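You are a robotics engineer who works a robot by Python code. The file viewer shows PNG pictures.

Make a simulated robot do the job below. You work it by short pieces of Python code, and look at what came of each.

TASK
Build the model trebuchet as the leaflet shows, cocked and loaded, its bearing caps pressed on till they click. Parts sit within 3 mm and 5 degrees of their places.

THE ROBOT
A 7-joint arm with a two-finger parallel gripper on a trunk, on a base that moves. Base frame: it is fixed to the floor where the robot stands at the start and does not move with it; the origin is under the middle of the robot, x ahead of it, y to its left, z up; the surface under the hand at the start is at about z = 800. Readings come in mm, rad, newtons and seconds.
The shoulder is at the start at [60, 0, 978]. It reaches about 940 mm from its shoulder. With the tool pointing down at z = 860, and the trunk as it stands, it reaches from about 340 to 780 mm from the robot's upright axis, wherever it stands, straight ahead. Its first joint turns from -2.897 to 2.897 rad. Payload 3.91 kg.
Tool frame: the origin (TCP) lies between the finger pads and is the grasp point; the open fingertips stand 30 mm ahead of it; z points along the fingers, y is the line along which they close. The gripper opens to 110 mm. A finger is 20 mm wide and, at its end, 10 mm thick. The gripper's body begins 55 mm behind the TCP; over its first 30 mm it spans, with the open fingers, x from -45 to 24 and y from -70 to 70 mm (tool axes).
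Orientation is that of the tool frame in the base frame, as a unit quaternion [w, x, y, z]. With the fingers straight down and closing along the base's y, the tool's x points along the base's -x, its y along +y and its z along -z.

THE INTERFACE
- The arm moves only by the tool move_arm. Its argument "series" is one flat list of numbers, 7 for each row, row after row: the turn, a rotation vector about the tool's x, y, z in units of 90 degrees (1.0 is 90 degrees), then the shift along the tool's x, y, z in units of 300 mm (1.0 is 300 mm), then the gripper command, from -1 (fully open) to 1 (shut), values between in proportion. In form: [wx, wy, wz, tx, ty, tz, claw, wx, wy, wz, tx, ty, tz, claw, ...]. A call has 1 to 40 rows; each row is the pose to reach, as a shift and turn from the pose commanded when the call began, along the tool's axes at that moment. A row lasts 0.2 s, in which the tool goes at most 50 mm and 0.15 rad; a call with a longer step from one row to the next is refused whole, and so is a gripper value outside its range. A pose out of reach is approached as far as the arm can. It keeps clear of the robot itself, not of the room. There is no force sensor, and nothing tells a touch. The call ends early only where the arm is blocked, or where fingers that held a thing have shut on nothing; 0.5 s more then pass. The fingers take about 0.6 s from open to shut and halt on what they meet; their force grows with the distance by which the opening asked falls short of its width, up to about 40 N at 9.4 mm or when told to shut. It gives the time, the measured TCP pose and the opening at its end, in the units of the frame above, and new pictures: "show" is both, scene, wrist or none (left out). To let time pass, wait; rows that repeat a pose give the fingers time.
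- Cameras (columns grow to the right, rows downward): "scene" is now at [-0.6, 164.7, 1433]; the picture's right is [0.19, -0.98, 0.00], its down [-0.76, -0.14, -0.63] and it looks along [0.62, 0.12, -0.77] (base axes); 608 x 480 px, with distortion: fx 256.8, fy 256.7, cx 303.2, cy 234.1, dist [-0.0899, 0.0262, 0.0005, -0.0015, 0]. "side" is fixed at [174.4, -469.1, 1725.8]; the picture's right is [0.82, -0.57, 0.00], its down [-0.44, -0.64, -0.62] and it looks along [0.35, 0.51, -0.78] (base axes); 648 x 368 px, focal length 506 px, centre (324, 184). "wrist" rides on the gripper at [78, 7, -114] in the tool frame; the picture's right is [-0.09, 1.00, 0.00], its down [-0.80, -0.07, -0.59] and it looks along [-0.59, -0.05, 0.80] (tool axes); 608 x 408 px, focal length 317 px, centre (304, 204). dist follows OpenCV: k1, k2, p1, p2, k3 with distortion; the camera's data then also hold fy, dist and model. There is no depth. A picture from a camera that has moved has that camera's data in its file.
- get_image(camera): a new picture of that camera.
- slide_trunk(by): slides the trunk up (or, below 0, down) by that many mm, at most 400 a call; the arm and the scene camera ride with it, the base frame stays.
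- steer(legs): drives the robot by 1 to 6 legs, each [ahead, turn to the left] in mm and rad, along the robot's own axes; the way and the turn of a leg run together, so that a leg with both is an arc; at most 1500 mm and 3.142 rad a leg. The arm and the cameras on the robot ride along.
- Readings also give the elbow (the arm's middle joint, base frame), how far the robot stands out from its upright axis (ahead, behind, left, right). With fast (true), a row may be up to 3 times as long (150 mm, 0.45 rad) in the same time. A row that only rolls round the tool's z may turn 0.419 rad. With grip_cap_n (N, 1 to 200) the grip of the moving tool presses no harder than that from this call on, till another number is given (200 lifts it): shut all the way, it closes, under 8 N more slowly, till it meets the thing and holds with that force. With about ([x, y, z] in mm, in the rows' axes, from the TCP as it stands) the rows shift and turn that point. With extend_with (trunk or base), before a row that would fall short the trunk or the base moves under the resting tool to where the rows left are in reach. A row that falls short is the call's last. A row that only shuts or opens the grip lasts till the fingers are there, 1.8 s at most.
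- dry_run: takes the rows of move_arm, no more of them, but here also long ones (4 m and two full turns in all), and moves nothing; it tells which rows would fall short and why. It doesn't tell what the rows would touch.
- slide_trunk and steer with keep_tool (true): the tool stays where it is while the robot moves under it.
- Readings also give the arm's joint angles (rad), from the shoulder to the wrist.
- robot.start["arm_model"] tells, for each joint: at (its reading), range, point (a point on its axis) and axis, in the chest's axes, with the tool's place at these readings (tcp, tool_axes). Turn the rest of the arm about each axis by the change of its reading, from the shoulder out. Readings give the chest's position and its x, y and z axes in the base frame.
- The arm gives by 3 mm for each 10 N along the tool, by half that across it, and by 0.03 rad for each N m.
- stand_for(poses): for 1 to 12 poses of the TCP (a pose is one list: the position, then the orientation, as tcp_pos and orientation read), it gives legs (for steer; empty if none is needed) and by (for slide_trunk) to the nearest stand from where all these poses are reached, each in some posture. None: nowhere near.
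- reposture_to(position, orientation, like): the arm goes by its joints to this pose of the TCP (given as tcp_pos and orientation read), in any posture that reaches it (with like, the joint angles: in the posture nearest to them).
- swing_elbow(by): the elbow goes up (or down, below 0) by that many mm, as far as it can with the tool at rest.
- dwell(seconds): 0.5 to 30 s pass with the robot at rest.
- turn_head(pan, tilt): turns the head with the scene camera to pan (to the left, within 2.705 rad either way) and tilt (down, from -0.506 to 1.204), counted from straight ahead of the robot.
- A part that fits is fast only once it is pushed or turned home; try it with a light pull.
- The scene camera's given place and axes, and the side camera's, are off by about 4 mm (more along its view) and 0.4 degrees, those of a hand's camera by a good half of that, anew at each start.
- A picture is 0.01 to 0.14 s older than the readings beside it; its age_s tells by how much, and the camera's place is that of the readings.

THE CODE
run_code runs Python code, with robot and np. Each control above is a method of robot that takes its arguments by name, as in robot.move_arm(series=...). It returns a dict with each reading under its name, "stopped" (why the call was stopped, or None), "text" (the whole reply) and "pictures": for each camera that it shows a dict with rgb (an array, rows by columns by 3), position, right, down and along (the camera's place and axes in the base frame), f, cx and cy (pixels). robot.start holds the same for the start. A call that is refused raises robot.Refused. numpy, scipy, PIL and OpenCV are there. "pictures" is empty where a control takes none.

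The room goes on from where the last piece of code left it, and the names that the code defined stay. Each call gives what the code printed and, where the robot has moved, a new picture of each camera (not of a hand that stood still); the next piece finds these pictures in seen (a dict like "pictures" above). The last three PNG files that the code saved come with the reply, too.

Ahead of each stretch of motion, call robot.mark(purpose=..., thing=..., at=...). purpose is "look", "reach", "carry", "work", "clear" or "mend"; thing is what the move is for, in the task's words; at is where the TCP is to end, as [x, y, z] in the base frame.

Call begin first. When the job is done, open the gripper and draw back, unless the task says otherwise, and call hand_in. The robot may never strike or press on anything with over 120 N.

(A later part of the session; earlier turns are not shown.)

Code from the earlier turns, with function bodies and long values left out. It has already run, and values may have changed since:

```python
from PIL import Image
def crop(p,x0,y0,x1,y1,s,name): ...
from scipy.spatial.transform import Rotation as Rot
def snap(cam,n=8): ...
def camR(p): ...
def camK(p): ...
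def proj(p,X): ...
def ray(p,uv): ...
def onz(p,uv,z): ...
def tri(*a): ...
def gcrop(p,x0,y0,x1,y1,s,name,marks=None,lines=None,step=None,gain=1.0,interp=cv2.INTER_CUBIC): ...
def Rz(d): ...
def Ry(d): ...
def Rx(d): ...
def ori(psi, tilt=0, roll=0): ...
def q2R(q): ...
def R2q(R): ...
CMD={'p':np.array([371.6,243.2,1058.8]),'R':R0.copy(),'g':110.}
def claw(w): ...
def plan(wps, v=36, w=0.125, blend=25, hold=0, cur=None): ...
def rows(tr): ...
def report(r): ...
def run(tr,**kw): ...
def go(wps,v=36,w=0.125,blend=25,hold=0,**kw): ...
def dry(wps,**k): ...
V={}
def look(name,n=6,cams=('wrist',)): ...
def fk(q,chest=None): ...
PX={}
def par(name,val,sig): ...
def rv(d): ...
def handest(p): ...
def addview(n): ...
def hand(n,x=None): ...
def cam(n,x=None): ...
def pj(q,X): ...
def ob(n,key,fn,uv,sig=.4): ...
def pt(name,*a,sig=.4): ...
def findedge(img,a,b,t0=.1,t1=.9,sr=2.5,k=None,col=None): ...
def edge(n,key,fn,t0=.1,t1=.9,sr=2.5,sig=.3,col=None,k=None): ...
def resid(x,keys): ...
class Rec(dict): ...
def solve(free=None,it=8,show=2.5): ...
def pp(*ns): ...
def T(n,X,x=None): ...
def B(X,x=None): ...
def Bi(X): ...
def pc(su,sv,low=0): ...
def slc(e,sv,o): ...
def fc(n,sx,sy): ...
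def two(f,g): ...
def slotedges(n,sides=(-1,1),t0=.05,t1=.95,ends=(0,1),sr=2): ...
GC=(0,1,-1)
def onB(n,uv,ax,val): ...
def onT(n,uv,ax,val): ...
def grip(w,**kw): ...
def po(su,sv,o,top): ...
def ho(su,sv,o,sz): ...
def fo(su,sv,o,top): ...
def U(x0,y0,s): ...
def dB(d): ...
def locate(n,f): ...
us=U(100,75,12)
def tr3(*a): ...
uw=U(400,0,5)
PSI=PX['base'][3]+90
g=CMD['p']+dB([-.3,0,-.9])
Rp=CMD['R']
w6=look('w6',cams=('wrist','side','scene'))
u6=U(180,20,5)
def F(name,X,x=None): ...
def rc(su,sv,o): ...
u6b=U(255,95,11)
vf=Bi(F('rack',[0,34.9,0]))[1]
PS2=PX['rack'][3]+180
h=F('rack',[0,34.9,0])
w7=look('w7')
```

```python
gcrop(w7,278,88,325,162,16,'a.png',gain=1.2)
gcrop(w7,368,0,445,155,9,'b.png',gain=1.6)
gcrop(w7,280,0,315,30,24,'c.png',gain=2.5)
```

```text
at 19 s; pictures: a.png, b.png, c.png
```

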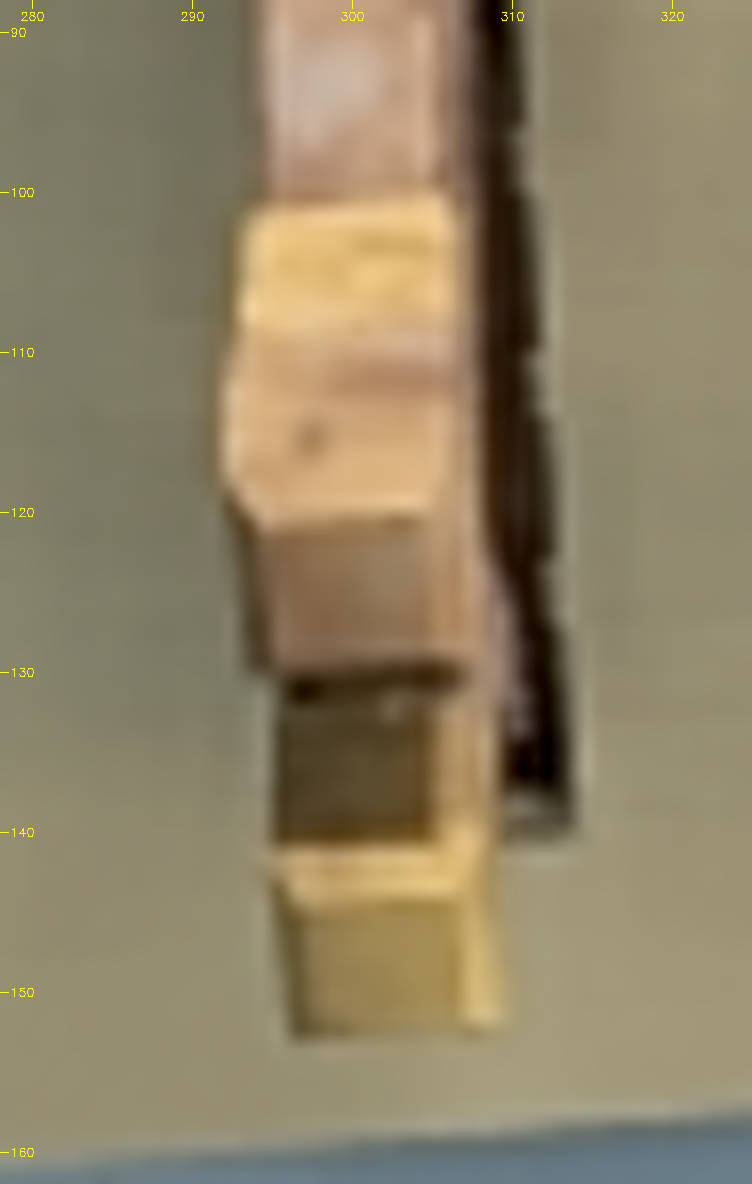

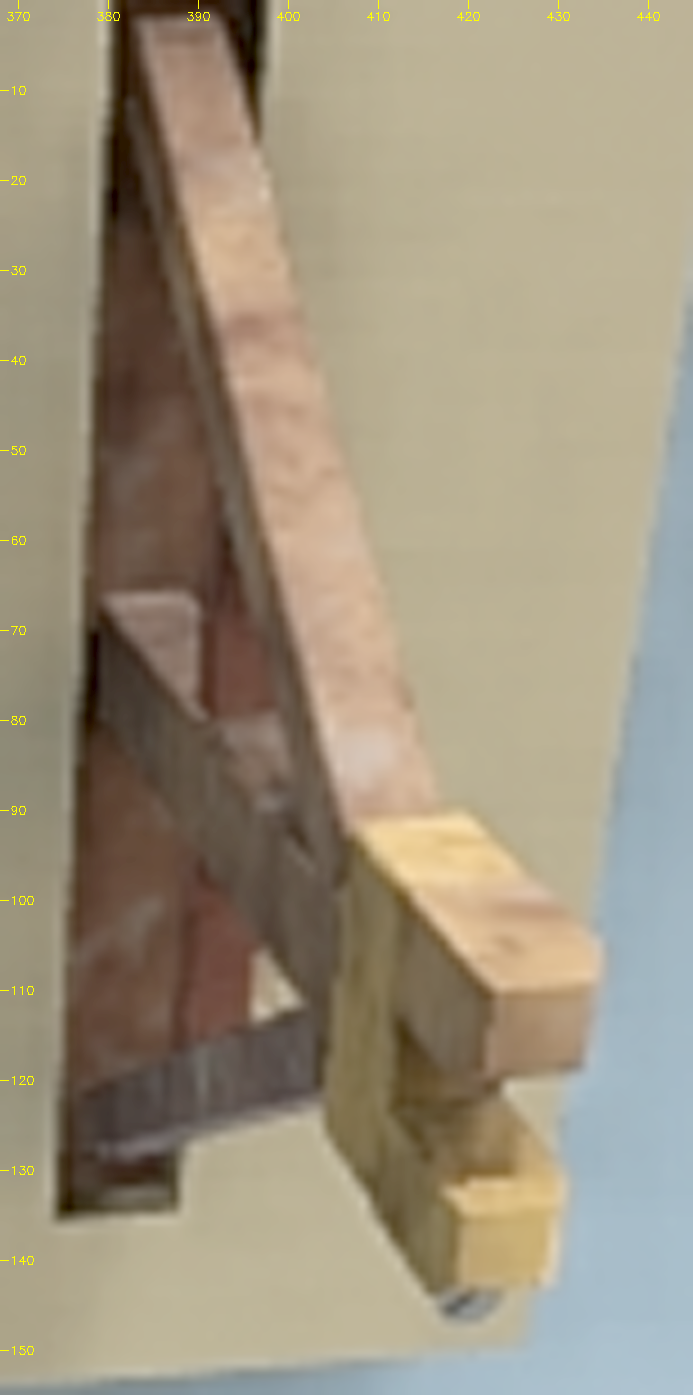

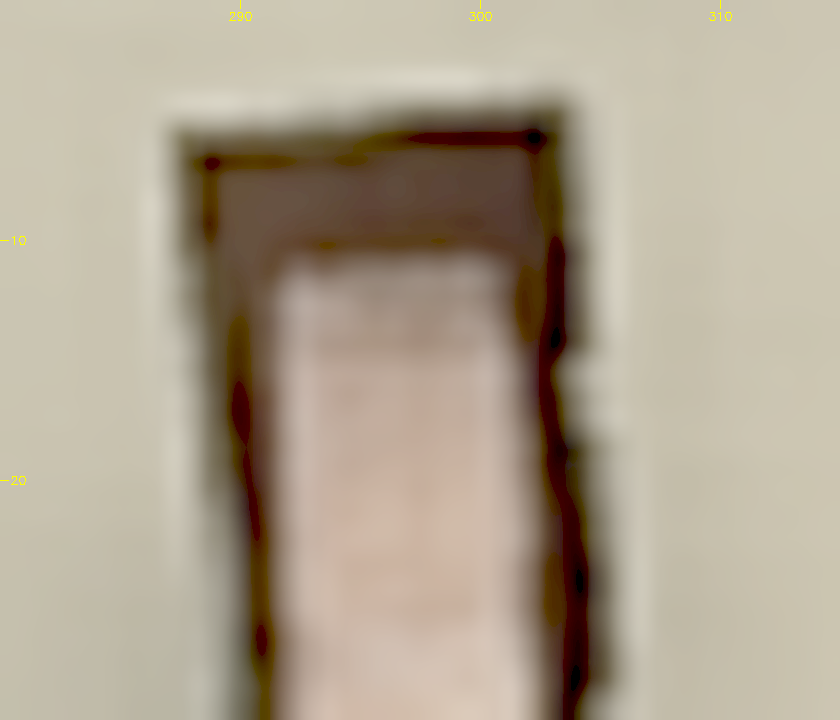

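```python
ua=U(278,88,16);ub=U(368,0,9);ucc=U(280,0,24)
for nm,sv in(('fA',1),('fB',-1)):
    X=F('rack',[0,35*sv,112]);par(nm,list(X)+[-69.1,0,0],np.array([5,5,5,.5,1.5,.1]))
par('head',[11,4.2,26,3.2,5,3.5,12],np.array([2,1,4,1,1,1,3]))  # hw, ht, height, top ht, top inner, notch hw, notch depth
par('leg',[51,3.3,115,5,4.2],np.array([3,1,5,2,1]))  # foot u, half thick, depth of sill top, post hw, post ht
def hb(f,su,sv): return lambda x:f([su*x['head'][0],sv*x['head'][1],-x['head'][2]],x)
def ht(f,su,sv,inner=0): return lambda x:f([su*x['head'][4 if inner else 0],sv*x['head'][3],0],x)
def hn(f,su,sv,out=0): return lambda x:f([su*x['head'][0 if out else 5],sv*x['head'][1],-x['head'][6]],x)
def lf(f,su,sv): return lambda x:f([su*x['leg'][0],sv*x['leg'][1],-x['leg'][2]],x)
def pf(f,su,sv): return lambda x:f([su*x['leg'][3],sv*x['leg'][4],-x['leg'][2]],x)
fA=lambda X,x=None:F('fA',X,x);fB=lambda X,x=None:F('fB',X,x)
def obs(n,pre,L,sig=.4):
    for i,(f,uv) in enumerate(L): ob(n,f'{pre}{i}',f,uv,sig)
obs('w7','fA',[(hb(fA,1,1),ua(243,208)),(hb(fA,1,-1),ua(452,189)),(ht(fA,1,1),ua(268,530)),(ht(fA,1,-1),ua(427,513)),(ht(fA,1,1,1),ua(277,668)),(ht(fA,-1,1,1),ua(303,911)),(ht(fA,-1,-1,1),ua(460,896)),(ht(fA,-1,1),ua(312,1042)),(ht(fA,-1,-1),ua(464,1030)),(hn(fA,1,1,1),ua(236,340)),(lf(fA,1,1),ucc(277,256)),(lf(fA,1,-1),ucc(500,248))])
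obs('w7','fB',[(hb(fB,1,1),ub(349,825)),(hb(fB,1,-1),ub(467,810)),(hb(fB,-1,1),ub(322,1130)),(ht(fB,1,1),ub(498,992)),(ht(fB,1,-1),ub(592,982)),(ht(fB,1,1,1),ub(494,1077)),(ht(fB,1,-1,1),ub(584,1070)),(ht(fB,-1,1,1),ub(459,1216)),(ht(fB,-1,1),ub(455,1290)),(ht(fB,-1,-1),ub(546,1283)),(lf(fB,1,1),ub(138,17)),(lf(fB,1,-1),ub(222,13)),(pf(fB,1,1),ub(99,595)),(pf(fB,1,-1),ub(195,590)),(hn(fB,1,1),ub(396,1015)),(hn(fB,-1,1),ub(390,1108))],.5)
obs('w6','fA',[(hb(fA,1,-1),u6b(500,866)),(hb(fA,1,1),u6b(428,932)),(hb(fA,-1,-1),u6b(704,1027)),(hn(fA,1,-1),u6b(572,1030)),(hn(fA,-1,-1),u6b(636,1080)),(ht(fA,-1,1),u6b(655,1284)),(ht(fA,1,1,1),u6b(497,1188)),(ht(fA,1,1),u6b(440,1152)),(lf(fA,1,-1),u6b(168,152)),(lf(fA,1,1),u6b(127,203)),(pf(fA,1,-1),u6b(545,440))],.5)
obs('w6','fB',[(hb(fB,1,-1),u6(891,462)),(hb(fB,1,1),u6(856,500)),(lf(fB,1,-1),u6(676,158)),(lf(fB,1,1),u6(651,186)),(pf(fB,1,-1),u6(853,317)),(ht(fB,1,1),u6(880,573))],.5)
for a,uv in[((1,1,1),ucc(178,128)),((1,1,-1),ucc(572,98)),((-1,1,-1),ua(578,834)),((-1,-1,1),ub(53,1223)),((-1,-1,-1),ub(181,1211))]: ob('w7',f'rc{a}',rc(*a),uv,.5)
edge('w7','re1',two(rc(1,-1,1),rc(-1,-1,1)),.05,.95,2);edge('w7','re2',two(rc(1,1,-1),rc(-1,1,-1)),.05,.95,2)
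solve();pp('mount','base','rack','rs','fA','fB','head','leg','h_w6','h_w7')
t,R=hand('w7');print(R.T@(PX['fA'][:3]-t),Bi(PX['fA'][:3]),Bi(PX['fB'][:3]),Bi(PX['rack'][:3]))
```

```text
rms 0.64
  big ('w7', 'fA9') [0.11 1.64]
  big ('w7', 'fB2') [-0.54 -2.13]
  big ('w6', 'fA2') [-0.83 -1.89]
  big ('w6', 'fB5') [1.64 1.28]
mount [-2.59  1.14  3.5  -0.   -0.08  0.03] +- [0.38 0.21 0.62 0.06 0.07 0.05]
base [428.17 198.61 820.18 -69.18] +- [0.22 0.3  0.69 0.06]
rack [312.62 515.57 829.75 -69.07] +- [0.31 0.5  1.12 0.1 ]
rs [55.7  34.99  6.47] +- [0.21 0.12 0.07]
fA [345.15 527.59 943.87 -69.62   0.36  -0.08] +- [0.27 0.5  0.89 0.33 0.19 0.09]
fB [280.25 502.74 943.84 -69.07  -0.15   0.02] +- [0.36 0.43 0.91 0.28 0.16 0.09]
head [10.15  4.01 30.69  2.78  4.58  3.19 14.29] +- [0.1  0.09 0.38 0.07 0.11 0.18 0.39]
leg [ 50.79   3.44 117.82   4.96   4.24] +- [0.31 0.14 1.   0.39 0.24]
h_w6 [ 0.26  0.11  0.26  0.02 -0.02 -0.02] +- [0.28 0.27 0.31 0.06 0.06 0.06]
h_w7 [-0.14 -0.05 -0.05  0.02 -0.    0.03] +- [0.31 0.29 0.31 0.06 0.07 0.06]
[-0.58 -0.21 55.65] [-337.01   39.35  123.69] [-336.85  -30.14  123.65] [-337.33    4.67    9.57]
at 19 s; pictures: none, as the robot has not moved
```

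```python
g=CMD['p']+CMD['R']@np.array([-.5,-.2,53.6])
robot.mark(purpose='reach',thing='far A-frame',at=list(g))
r=go([(g,None,22,20)])
w8=look('w8');addview('w8')
r=grip(0,grip_cap_n=200)
w9=look('w9');addview('w9')
def fmarks(f): return [g_(PX) for g_ in[hb(f,1,1),hb(f,1,-1),ht(f,1,1),ht(f,1,-1),ht(f,-1,1),ht(f,-1,-1),lf(f,1,1),lf(f,1,-1)]]
a=gcrop(cam('w8'),250,0,360,250,5,None,marks=fmarks(fA));b=gcrop(cam('w9'),250,0,360,250,5,None,marks=fmarks(fA));Image.fromarray(np.hstack([a,b])).save('a.png')
```

```text
t 20.0 tcp [343.9, 527.2, 945.7] err [-1.03 -0.54 -1.  ] rot [-0.06 -0.09  0.17] w 23.7 stop None q [-0.946, 0.667, 0.215, 1.319, -0.147, 1.171, -0.764] chest 977.7
t 20.5 tcp [343.9, 527.5, 945.5] err [-1.03 -0.24 -1.2 ] rot [-0.06 -0.09  0.17] w 7.3 stop None q [-0.946, 0.667, 0.215, 1.318, -0.147, 1.171, -0.764] chest 977.7
at 21 s; pictures: scene, wrist, side, a.png
```

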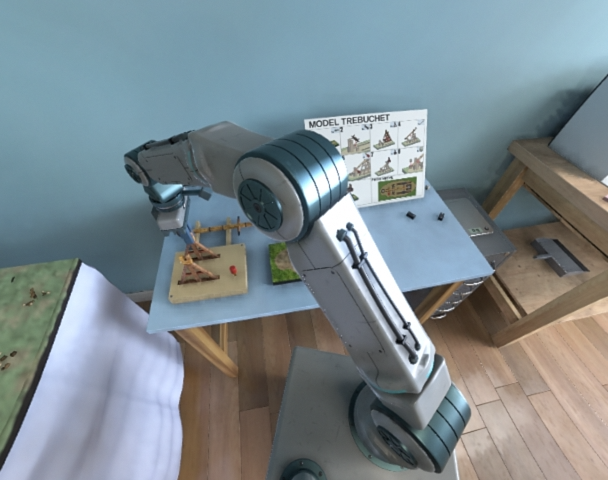

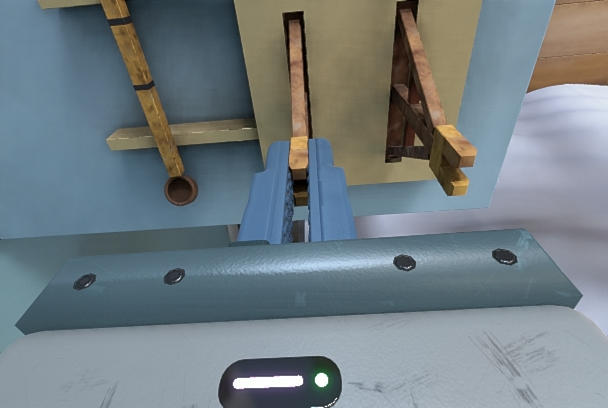

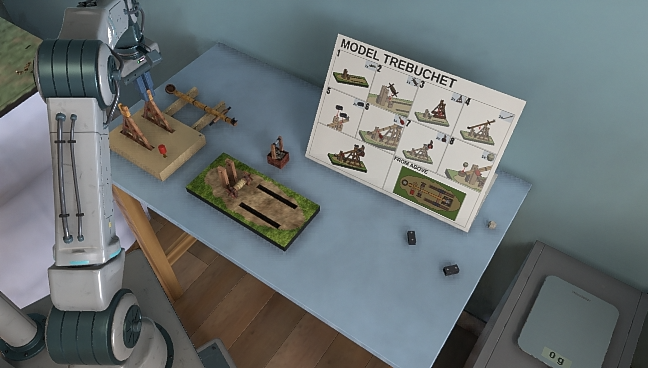

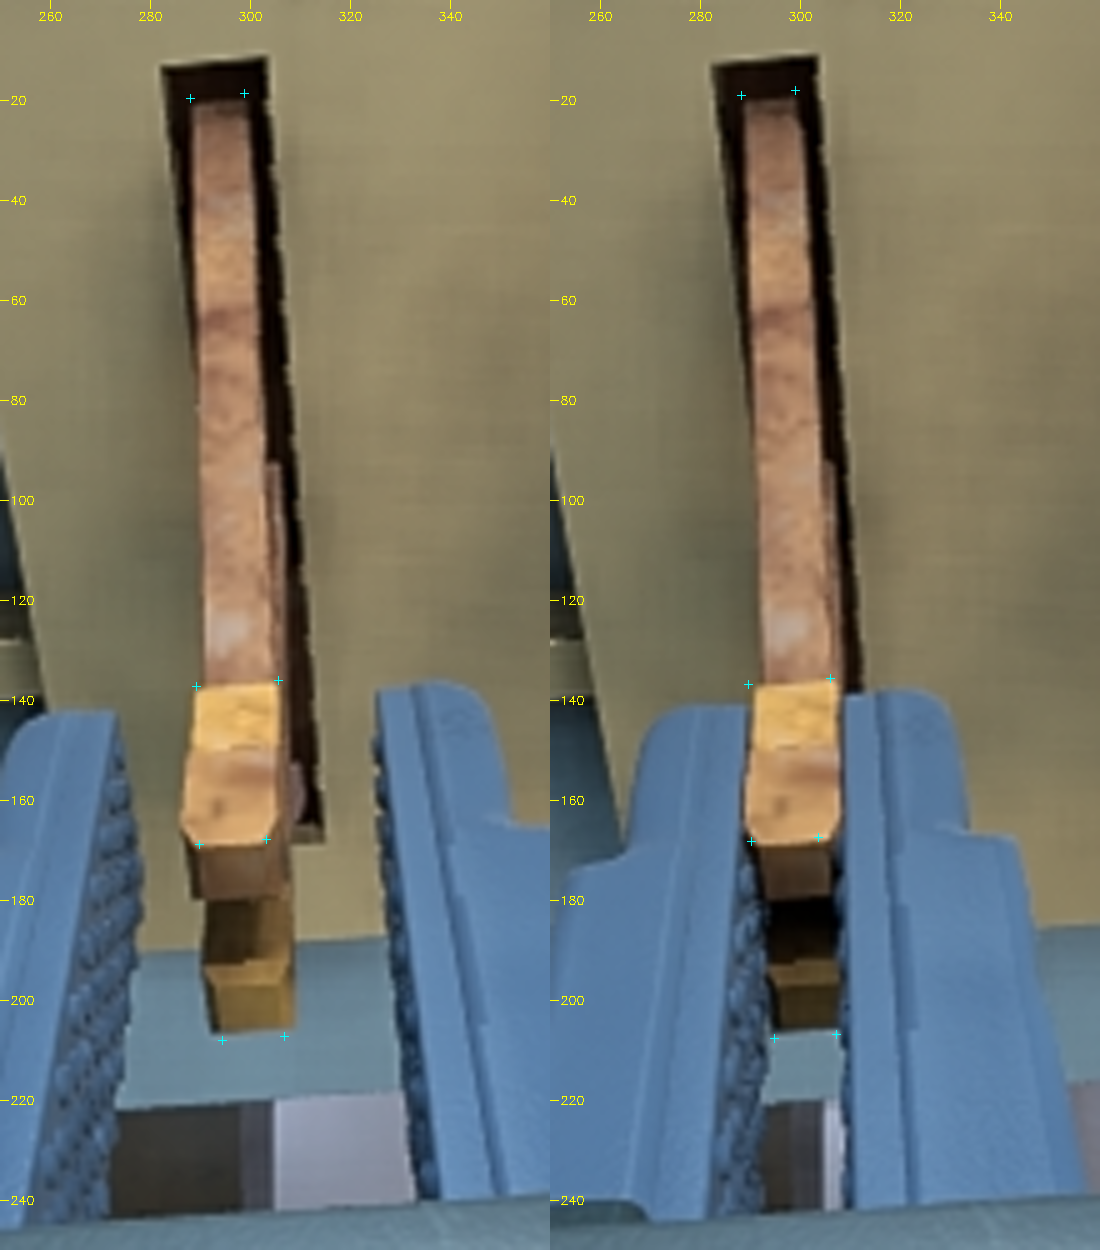

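```python
u8=U(250,0,5)
obs('w8','fA',[(hb(fA,1,1),u8(196,688)),(hb(fA,1,-1),u8(277,682)),(ht(fA,1,1),u8(199,848)),(ht(fA,1,-1),u8(260,843)),(ht(fA,1,1,1),u8(203,899)),(ht(fA,-1,1,1),u8(217,981)),(ht(fA,-1,-1,1),u8(276,976)),(ht(fA,-1,1),u8(221,1032)),(ht(fA,-1,-1),u8(278,1029)),(lf(fA,1,1),u8(192,103)),(lf(fA,1,-1),u8(246,98)),(rc(1,1,1),u8(160,65)),(rc(1,1,-1),u8(269,55)),(rc(-1,1,-1),u8(326,841))])
solve();pp('fA','head','leg','h_w8')
def ypr(R): return Rot.from_matrix(R).as_rotvec(degrees=True)
UC=(PX['slot'][0]+PX['slot'][1])/2;PS3=PX['base'][3]+180
t,R=hand('w8');oA=R.T@(PX['fA'][:3]-t);print(oA);oA[1]=0
Rf=ori(PS3-.15);h=B([UC,31,155])-Rf@oA
robot.mark(purpose='carry',thing='far A-frame',at=list(h-[0,0,30]))
r=go([(CMD['p']+[0,0,40],None,0,14),(B([-310,39,215]),None,0),(B([-200,38,228]),None,0),(B([10,33,228]),Rf,0),(h+[0,0,25],Rf,0,25),(h,Rf,0,14)],blend=25)
w10=look('w10',cams=('wrist','side','scene'));addview('w10')
gcrop(cam('w10'),230,0,440,250,5,'a.png',marks=[slc(e,s,o)(PX) for e in(0,1) for s in(-1,1) for o in(-1,1)],gain=1.5)
gcrop(V['w10_side'],230,130,320,230,12,'b.png',gain=1.4)
gcrop(V['w10_scene'],290,195,375,275,12,'c.png',gain=1.4)
```

```text
rms 0.71
  big ('w7', 'fA9') [0.01 2.3 ]
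  big ('w7', 'fB2') [-0.56 -2.66]
  big ('w6', 'fA2') [-1.04 -2.3 ]
  big ('w6', 'fB5') [1.69 1.34]
fA [345.23 528.02 943.06 -69.48   0.18  -0.1 ] +- [0.22 0.43 0.78 0.28 0.16 0.09]
head [ 9.93  4.02 30.79  2.71  4.47  3.2  14.07] +- [0.08 0.08 0.31 0.05 0.09 0.18 0.38]
leg [ 50.77   3.45 117.54   4.92   4.23] +- [0.3  0.11 0.94 0.38 0.24]
h_w8 [-0.   -0.11  0.39 -0.   -0.07  0.01] +- [0.24 0.24 0.28 0.06 0.06 0.07]
[-0.72 -1.09  3.72]
t 24.6 tcp [474.0, 165.2, 978.7] err [-0.19  0.56 -0.41] rot [-0.07 -0.09 -0.17] w 7.3 stop None q [-0.342, 0.244, 0.044, 1.887, -0.012, 1.011, -1.538] chest 978.0
at 25 s; pictures: scene, wrist, side, a.png, b.png, c.png
```

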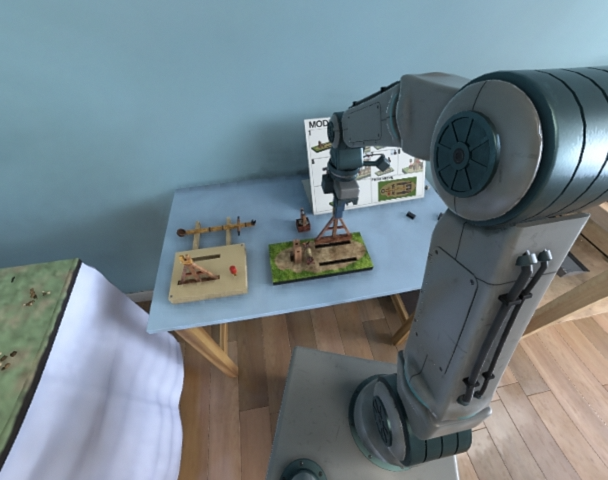

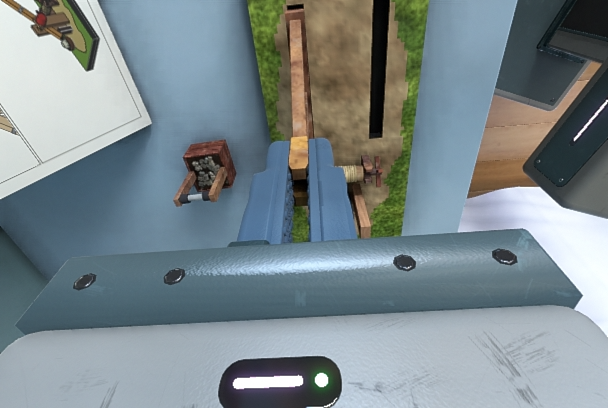

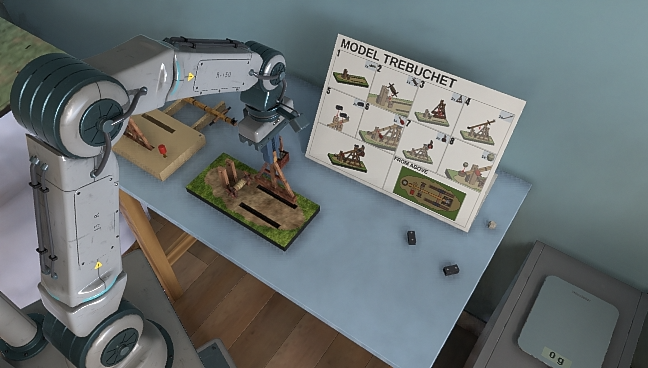

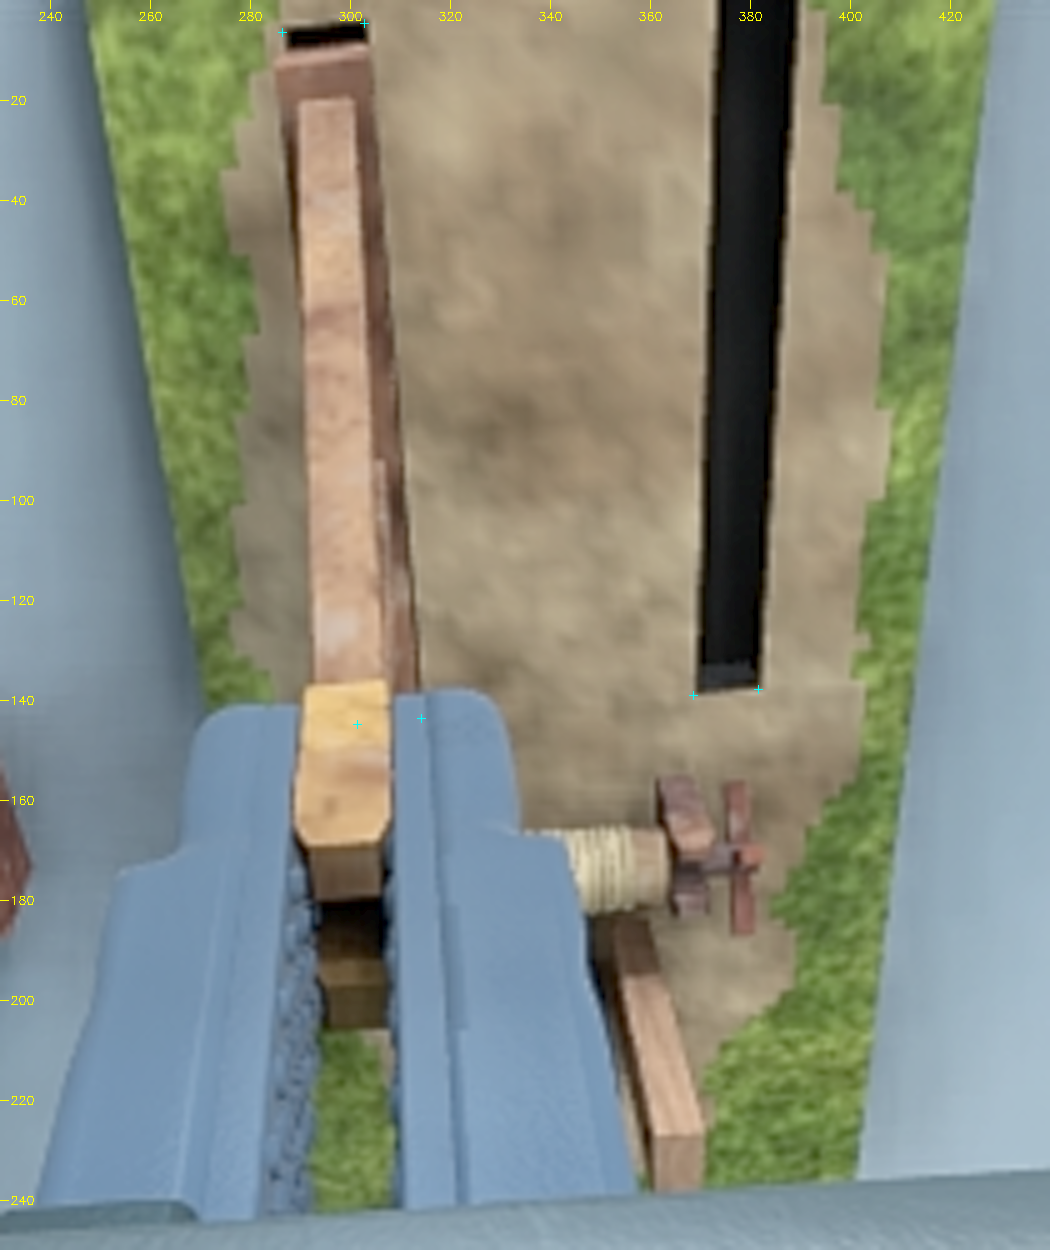

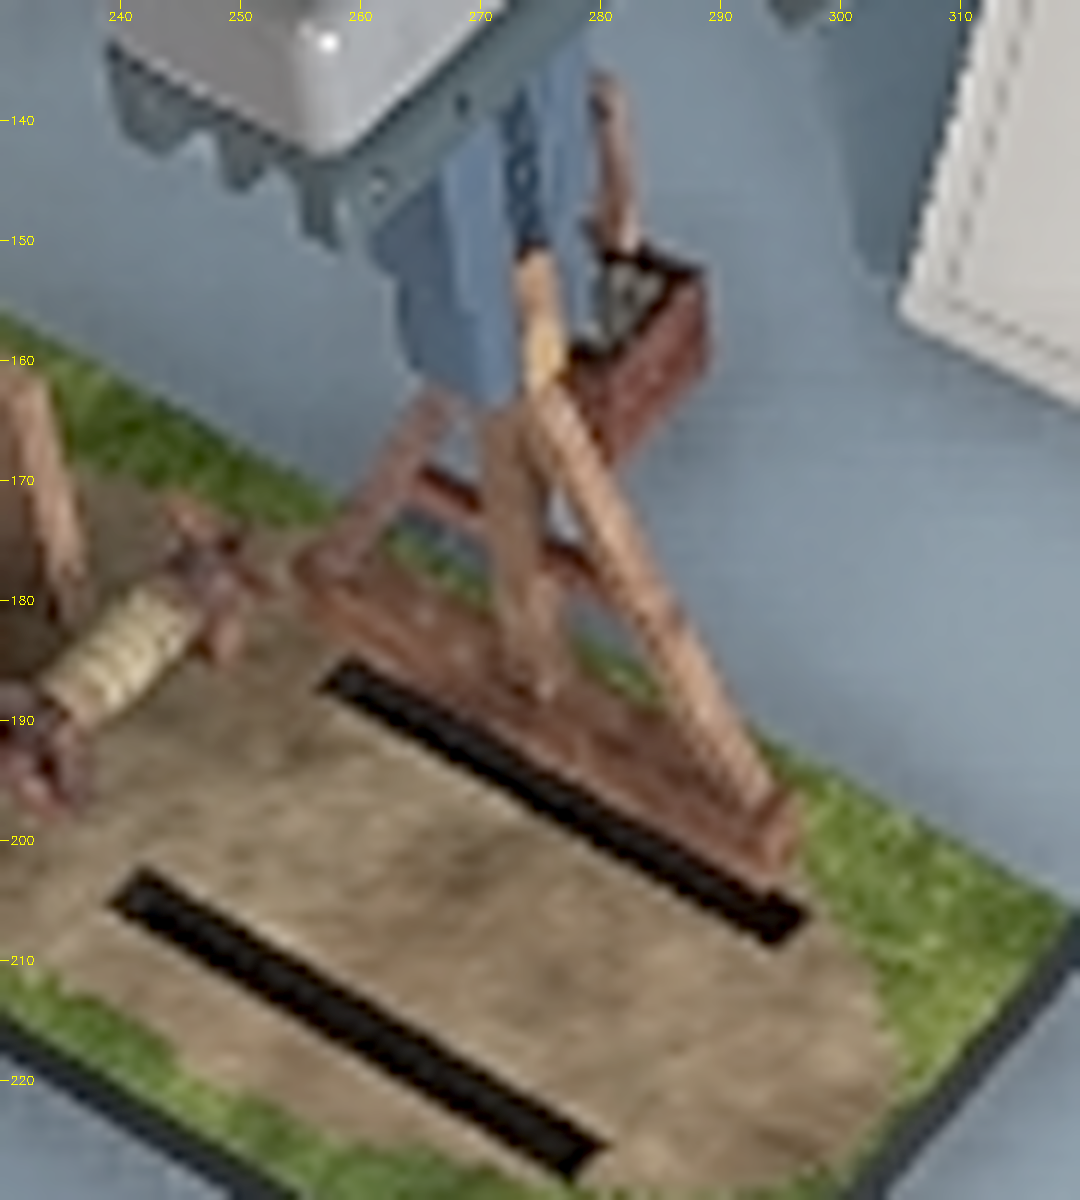

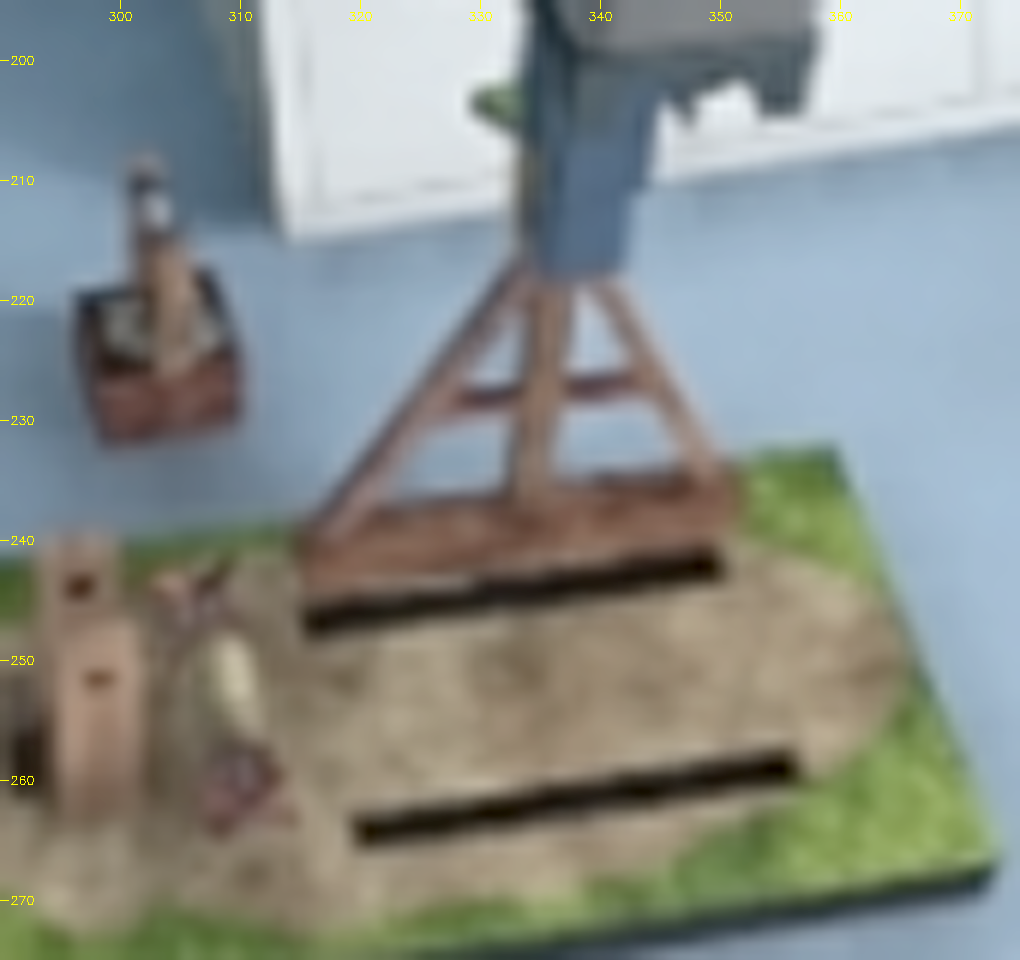

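```python
D=np.diag([1.,-1,-1])
def held(n,name,M=D): return lambda X,x=None:T(n,(x or PX)[name][:3]+np.array(X,float)@(rv((x or PX)[name][3:])@M).T,x)
par('hA',list(oA)+[0,0,0],np.array([.3,.3,.4,.3,.2,.3]));par('sill',[54.5,5.6],1)
def sc_(f,su,sv): return lambda x:f([su*x['sill'][0],sv*x['sill'][1],-x['leg'][2]],x)
def heldframe(n,name,sr=2.5,sill=True):
    f=held(n,name)
    edge(n,'hb',two(hb(f,1,1),hb(f,1,-1)),.2,.8,sr);edge(n,'ht',two(ht(f,1,1),ht(f,1,-1)),.1,.9,sr);edge(n,'hti',two(ht(f,1,1,1),ht(f,1,-1,1)),.1,.9,sr);edge(n,'ht2',two(ht(f,-1,1),ht(f,-1,-1)),.1,.9,sr,sig=.5)
    for s in(-1,1): edge(n,f'hs{s}',two(hb(f,1,s),hn(f,1,s,1)),.15,1.5,sr)
    edge(n,'lf',two(lf(f,1,1),lf(f,1,-1)),.2,.8,sr)
    for s in(-1,1): edge(n,f'll{s}',lambda x,s=s:[lf(f,1,s)(x),f([8,s*x['leg'][1],-x['head'][2]],x)],.02,.25,min(sr,1.5))
    if sill:
        edge(n,'se',two(sc_(f,1,1),sc_(f,1,-1)),.2,.8,sr);edge(n,'ss',two(sc_(f,1,-1),sc_(f,-1,-1)),.02,.8,sr);edge(n,'ss2',two(sc_(f,1,1),sc_(f,-1,1)),.01,.1,min(sr,1.5))
def f10(sr):
    slotedges('w10',(-1,),.05,.9,ends=(0,),sr=sr);edge('w10','sfe',two(slc(1,1,-1),slc(1,1,1)),.2,.8,1.5)
    edge('w10','pf',two(pc(1,1),pc(-1,1)),.15,.5,sr,col=GC,sig=.5);edge('w10','pn',two(pc(1,-1),pc(-1,-1)),.2,.8,sr,col=GC,sig=.5)
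locate('w10',f10)
heldframe('w10','hA');solve(['hA','sill'],show=99);heldframe('w10','hA',1.5);solve(show=3.5);pp('mount','base','slot','hA','sill','leg','h_w10')
f=held('w10','hA');print(Bi(f([[54.5,0,-135],[-54.5,0,-135],[0,0,0]])))
def box(f,u0,u1,v0,v1,z0,z1):
    L=[f(np.array([[u0,v0,z],[u1,v0,z],[u1,v1,z],[u0,v1,z],[u0,v0,z]])) for z in(z0,z1)]
    return L+[f(np.array([[a,b,z0],[a,b,z1]])) for a in(u0,u1) for b in(v0,v1)]
gcrop(cam('w10_side'),245,165,305,215,16,'a.png',lines=box(f,-54.5,54.5,-5.6,5.6,-137.5,-117.5)+[B([[-7.5,25,0],[102.3,25,0],[102.3,37,0],[-7.5,37,0],[-7.5,25,0]])],gain=1.4)
gcrop(cam('w10_scene'),305,225,365,270,16,'b.png',lines=box(f,-54.5,54.5,-5.6,5.6,-137.5,-117.5)+[B([[-7.5,25,0],[102.3,25,0],[102.3,37,0],[-7.5,37,0],[-7.5,25,0]])],gain=1.4)
a=gcrop(w10,160,125,250,220,8,None,gain=1.4);b=gcrop(w10,0,0,110,95,8,None)[::-1,::-1];Image.fromarray(np.hstack([a,b])).save('c.png')
```

```text
rms 0.3
rms 0.3
w10 h [ 0.15  0.35 -0.38  0.03 -0.01 -0.02] hand-cmd [-0.95  0.01 -0.87] [ 0.03  0.05 -0.21]
rms 0.74
rms 0.7
  big ('w7', 'fA9') [-0.02  2.42]
  big ('w7', 'fB2') [-0.66 -2.98]
  big ('w6', 'fA2') [-1.16 -2.52]
mount [-2.33  1.25  3.34  0.03 -0.12  0.03] +- [0.34 0.19 0.49 0.05 0.07 0.05]
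base [428.14 198.47 820.44 -69.17] +- [0.19 0.28 0.59 0.05]
slot [ -7.59 102.28  30.98   5.98] +- [0.19 0.24 0.05 0.02]
hA [-0.79 -0.06  3.66 -0.3   0.07 -0.42] +- [0.21 0.1  0.33 0.09 0.13 0.15]
sill [54.62  6.21] +- [0.28 0.09]
leg [ 50.63   3.58 117.86   4.78   4.22] +- [0.25 0.06 0.93 0.37 0.24]
h_w10 [ 0.13  0.26 -0.26  0.02 -0.01 -0.01] +- [0.3  0.29 0.35 0.07 0.07 0.06]
[[100.89  30.45  19.29]
 [ -8.11  30.32  19.24]
 [ 46.33  31.03 154.27]]
at 25 s; pictures: a.png, b.png, c.png
```

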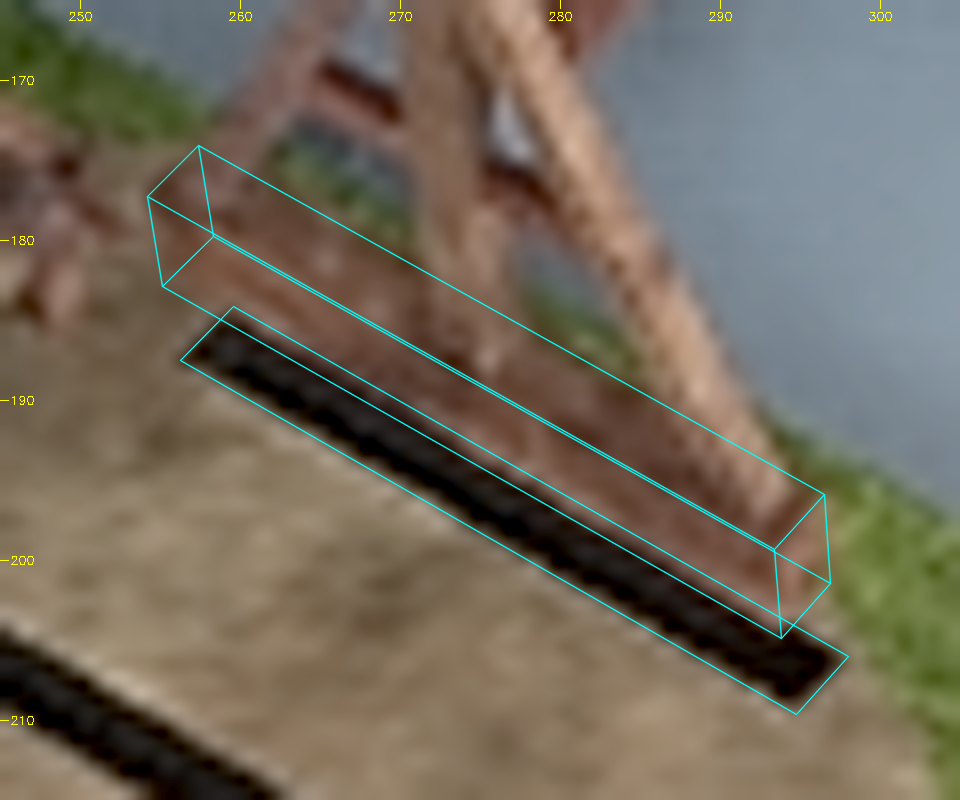

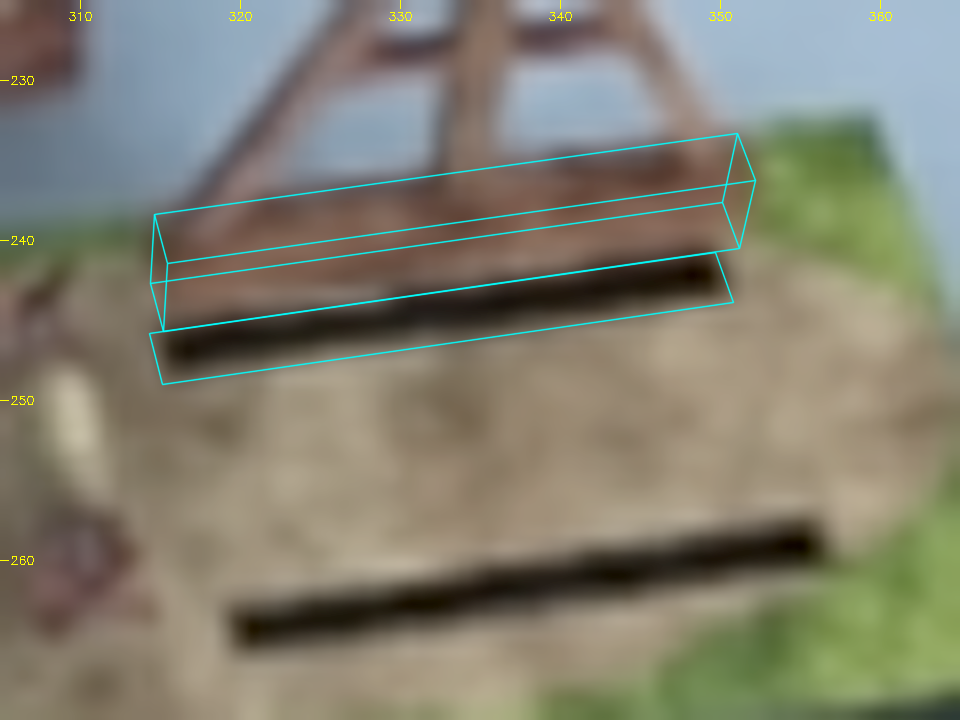

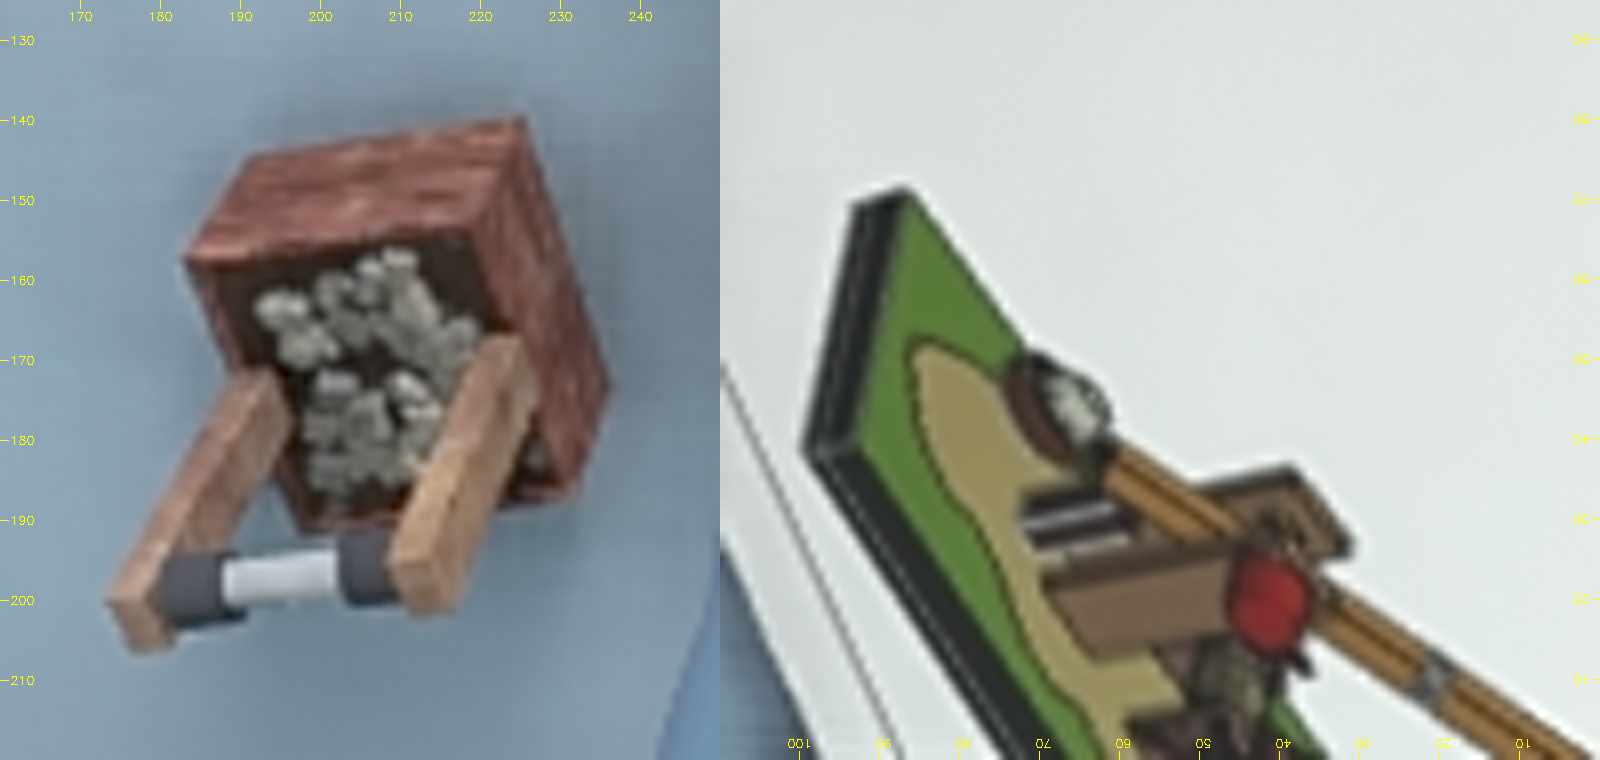

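```python
g=CMD['p']+dB([.95,.6,-20.3])
r=go([(g+[0,0,8],None,0,10),(g,None,0,5)],blend=3)
def framecheck(n,name,side,vc):
    look(n);addview(n)
    def fl(sr):
        if side is not None: slotedges(n,(side,),.05,.9,ends=(0,),sr=sr)
        edge(n,'pf',two(pc(1,1),pc(-1,1)),.15,.45,sr,col=GC,sig=.5);edge(n,'pn',two(pc(1,-1),pc(-1,-1)),.2,.8 if side is not None else .45,sr,col=GC,sig=.5)
    locate(n,fl);nm=name+'_'+n;par(nm,PX[name],np.array([.5,.3,.5,1,1,1]));heldframe(n,nm,2);solve([nm],show=4);pp(nm)
    f=held(n,nm);print(Bi(f([[54.5,0,-135],[-54.5,0,-135],[0,0,0]]))-[[UC+54.5,vc,0],[UC-54.5,vc,0],[UC,vc,0]])
    gcrop(cam(n),230,0,440,250,5,'a.png',marks=[slc(e,s,o)(PX) for e in(0,1) for s in(-1,1) for o in(-1,1)],gain=1.5)
framecheck('w11','hA',-1,31)
```

```text
t 25.8 tcp [476.3, 163.4, 959.4] err [ 1.21 -0.56  0.59] rot [ 0.03 -0.16 -0.17] w 7.3 stop None q [-0.337, 0.269, 0.044, 1.911, -0.012, 0.96, -1.543] chest 978.0
rms 0.21
rms 0.21
w11 h [-0.59 -0.22  0.09 -0.02  0.05 -0.01] hand-cmd [ 0.07 -0.06  1.2 ] [ 0.08  0.12 -0.18]
rms 0.99
hA_w11 [-0.82 -0.07  3.68 -0.57  0.08 -0.94] +- [0.23 0.07 0.38 0.06 0.11 0.14]
[[  0.74   0.06   0.85]
 [  0.75  -1.11   0.94]
 [  0.84   0.63 135.89]]
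at 26 s; pictures: scene, wrist, side, a.png
```

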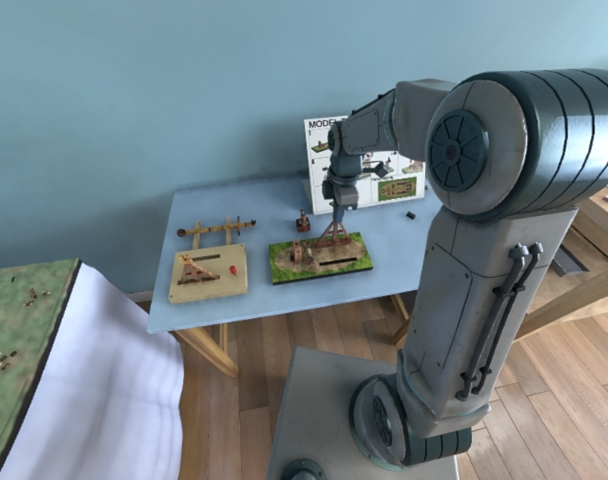

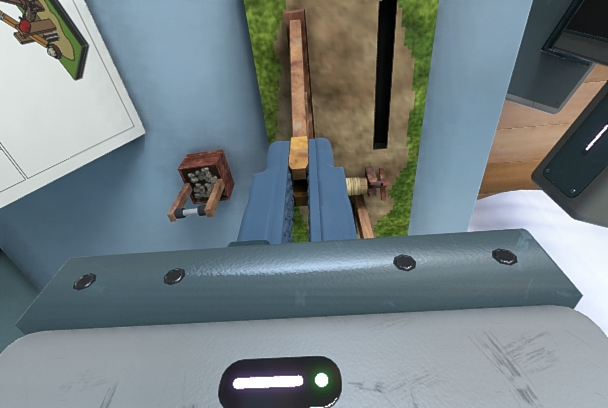

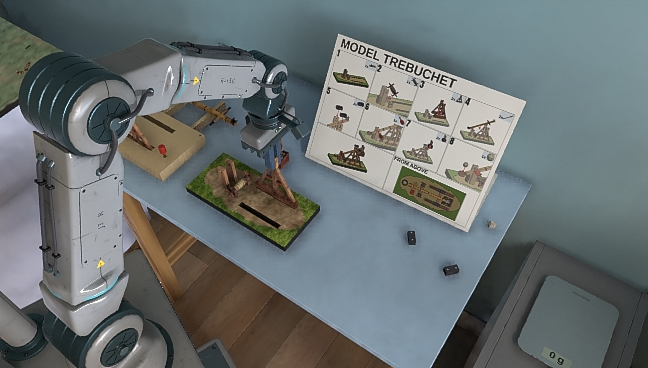

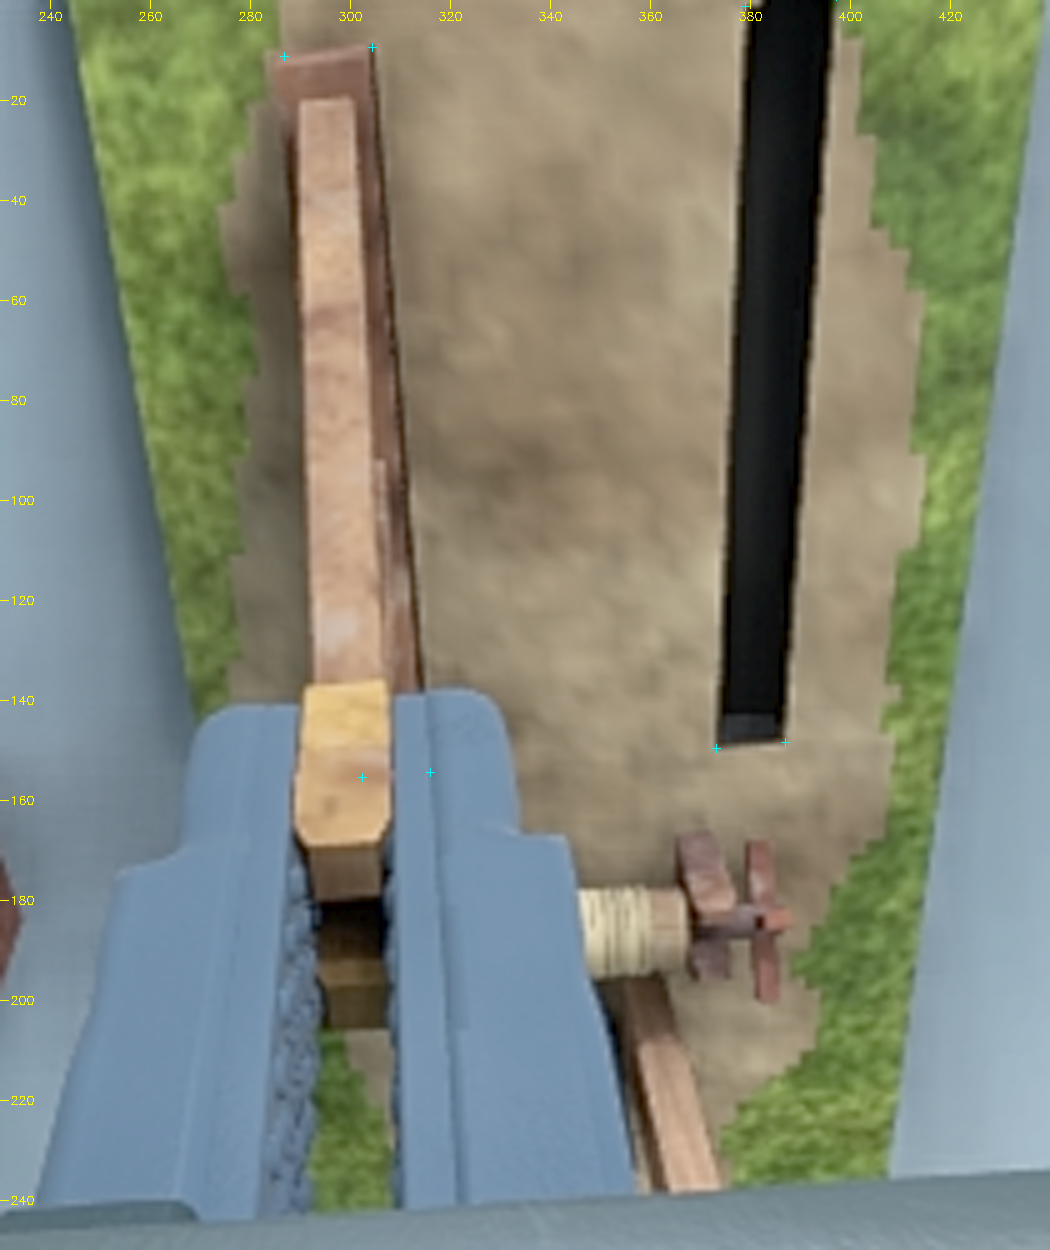

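```python
g=CMD['p']+dB([-.6,-.1,-6])
r=go([(CMD['p']+dB([-.6,-.1,-1]),None,0,2),(g,None,0,3)],blend=1)
framecheck('w12','hA',-1,31)
f=held('w12','hA');print(Bi(f([[54.5,0,-135],[-54.5,0,-135],[0,0,0]]))-[[UC+54.5,31,0],[UC-54.5,31,0],[UC,31,0]])
```

```text
t 26.6 tcp [476.2, 163.0, 959.1] err [ 1.42 -1.49  6.29] rot [ 0.35 -0.1  -0.17] w 7.3 stop None q [-0.335, 0.271, 0.045, 1.911, -0.009, 0.956, -1.546] chest 979.3
rms 0.21
rms 0.22
w12 h [-0.8  -0.23 -0.1  -0.01  0.06 -0.01] hand-cmd [1.2  0.01 6.95] [ 0.14  0.35 -0.19]
rms 1.37
hA_w12 [-0.78 -0.03  3.61 -0.57  0.06 -1.11] +- [0.23 0.07 0.38 0.06 0.11 0.14]
[[  0.7    0.3    0.44]
 [  0.71  -1.18   1.  ]
 [  1.39   0.56 135.71]]
[[  0.71   0.29   0.4 ]
 [  0.72   0.13   0.94]
 [  1.38   0.59 135.67]]
at 27 s; pictures: scene, wrist, side, a.png
```

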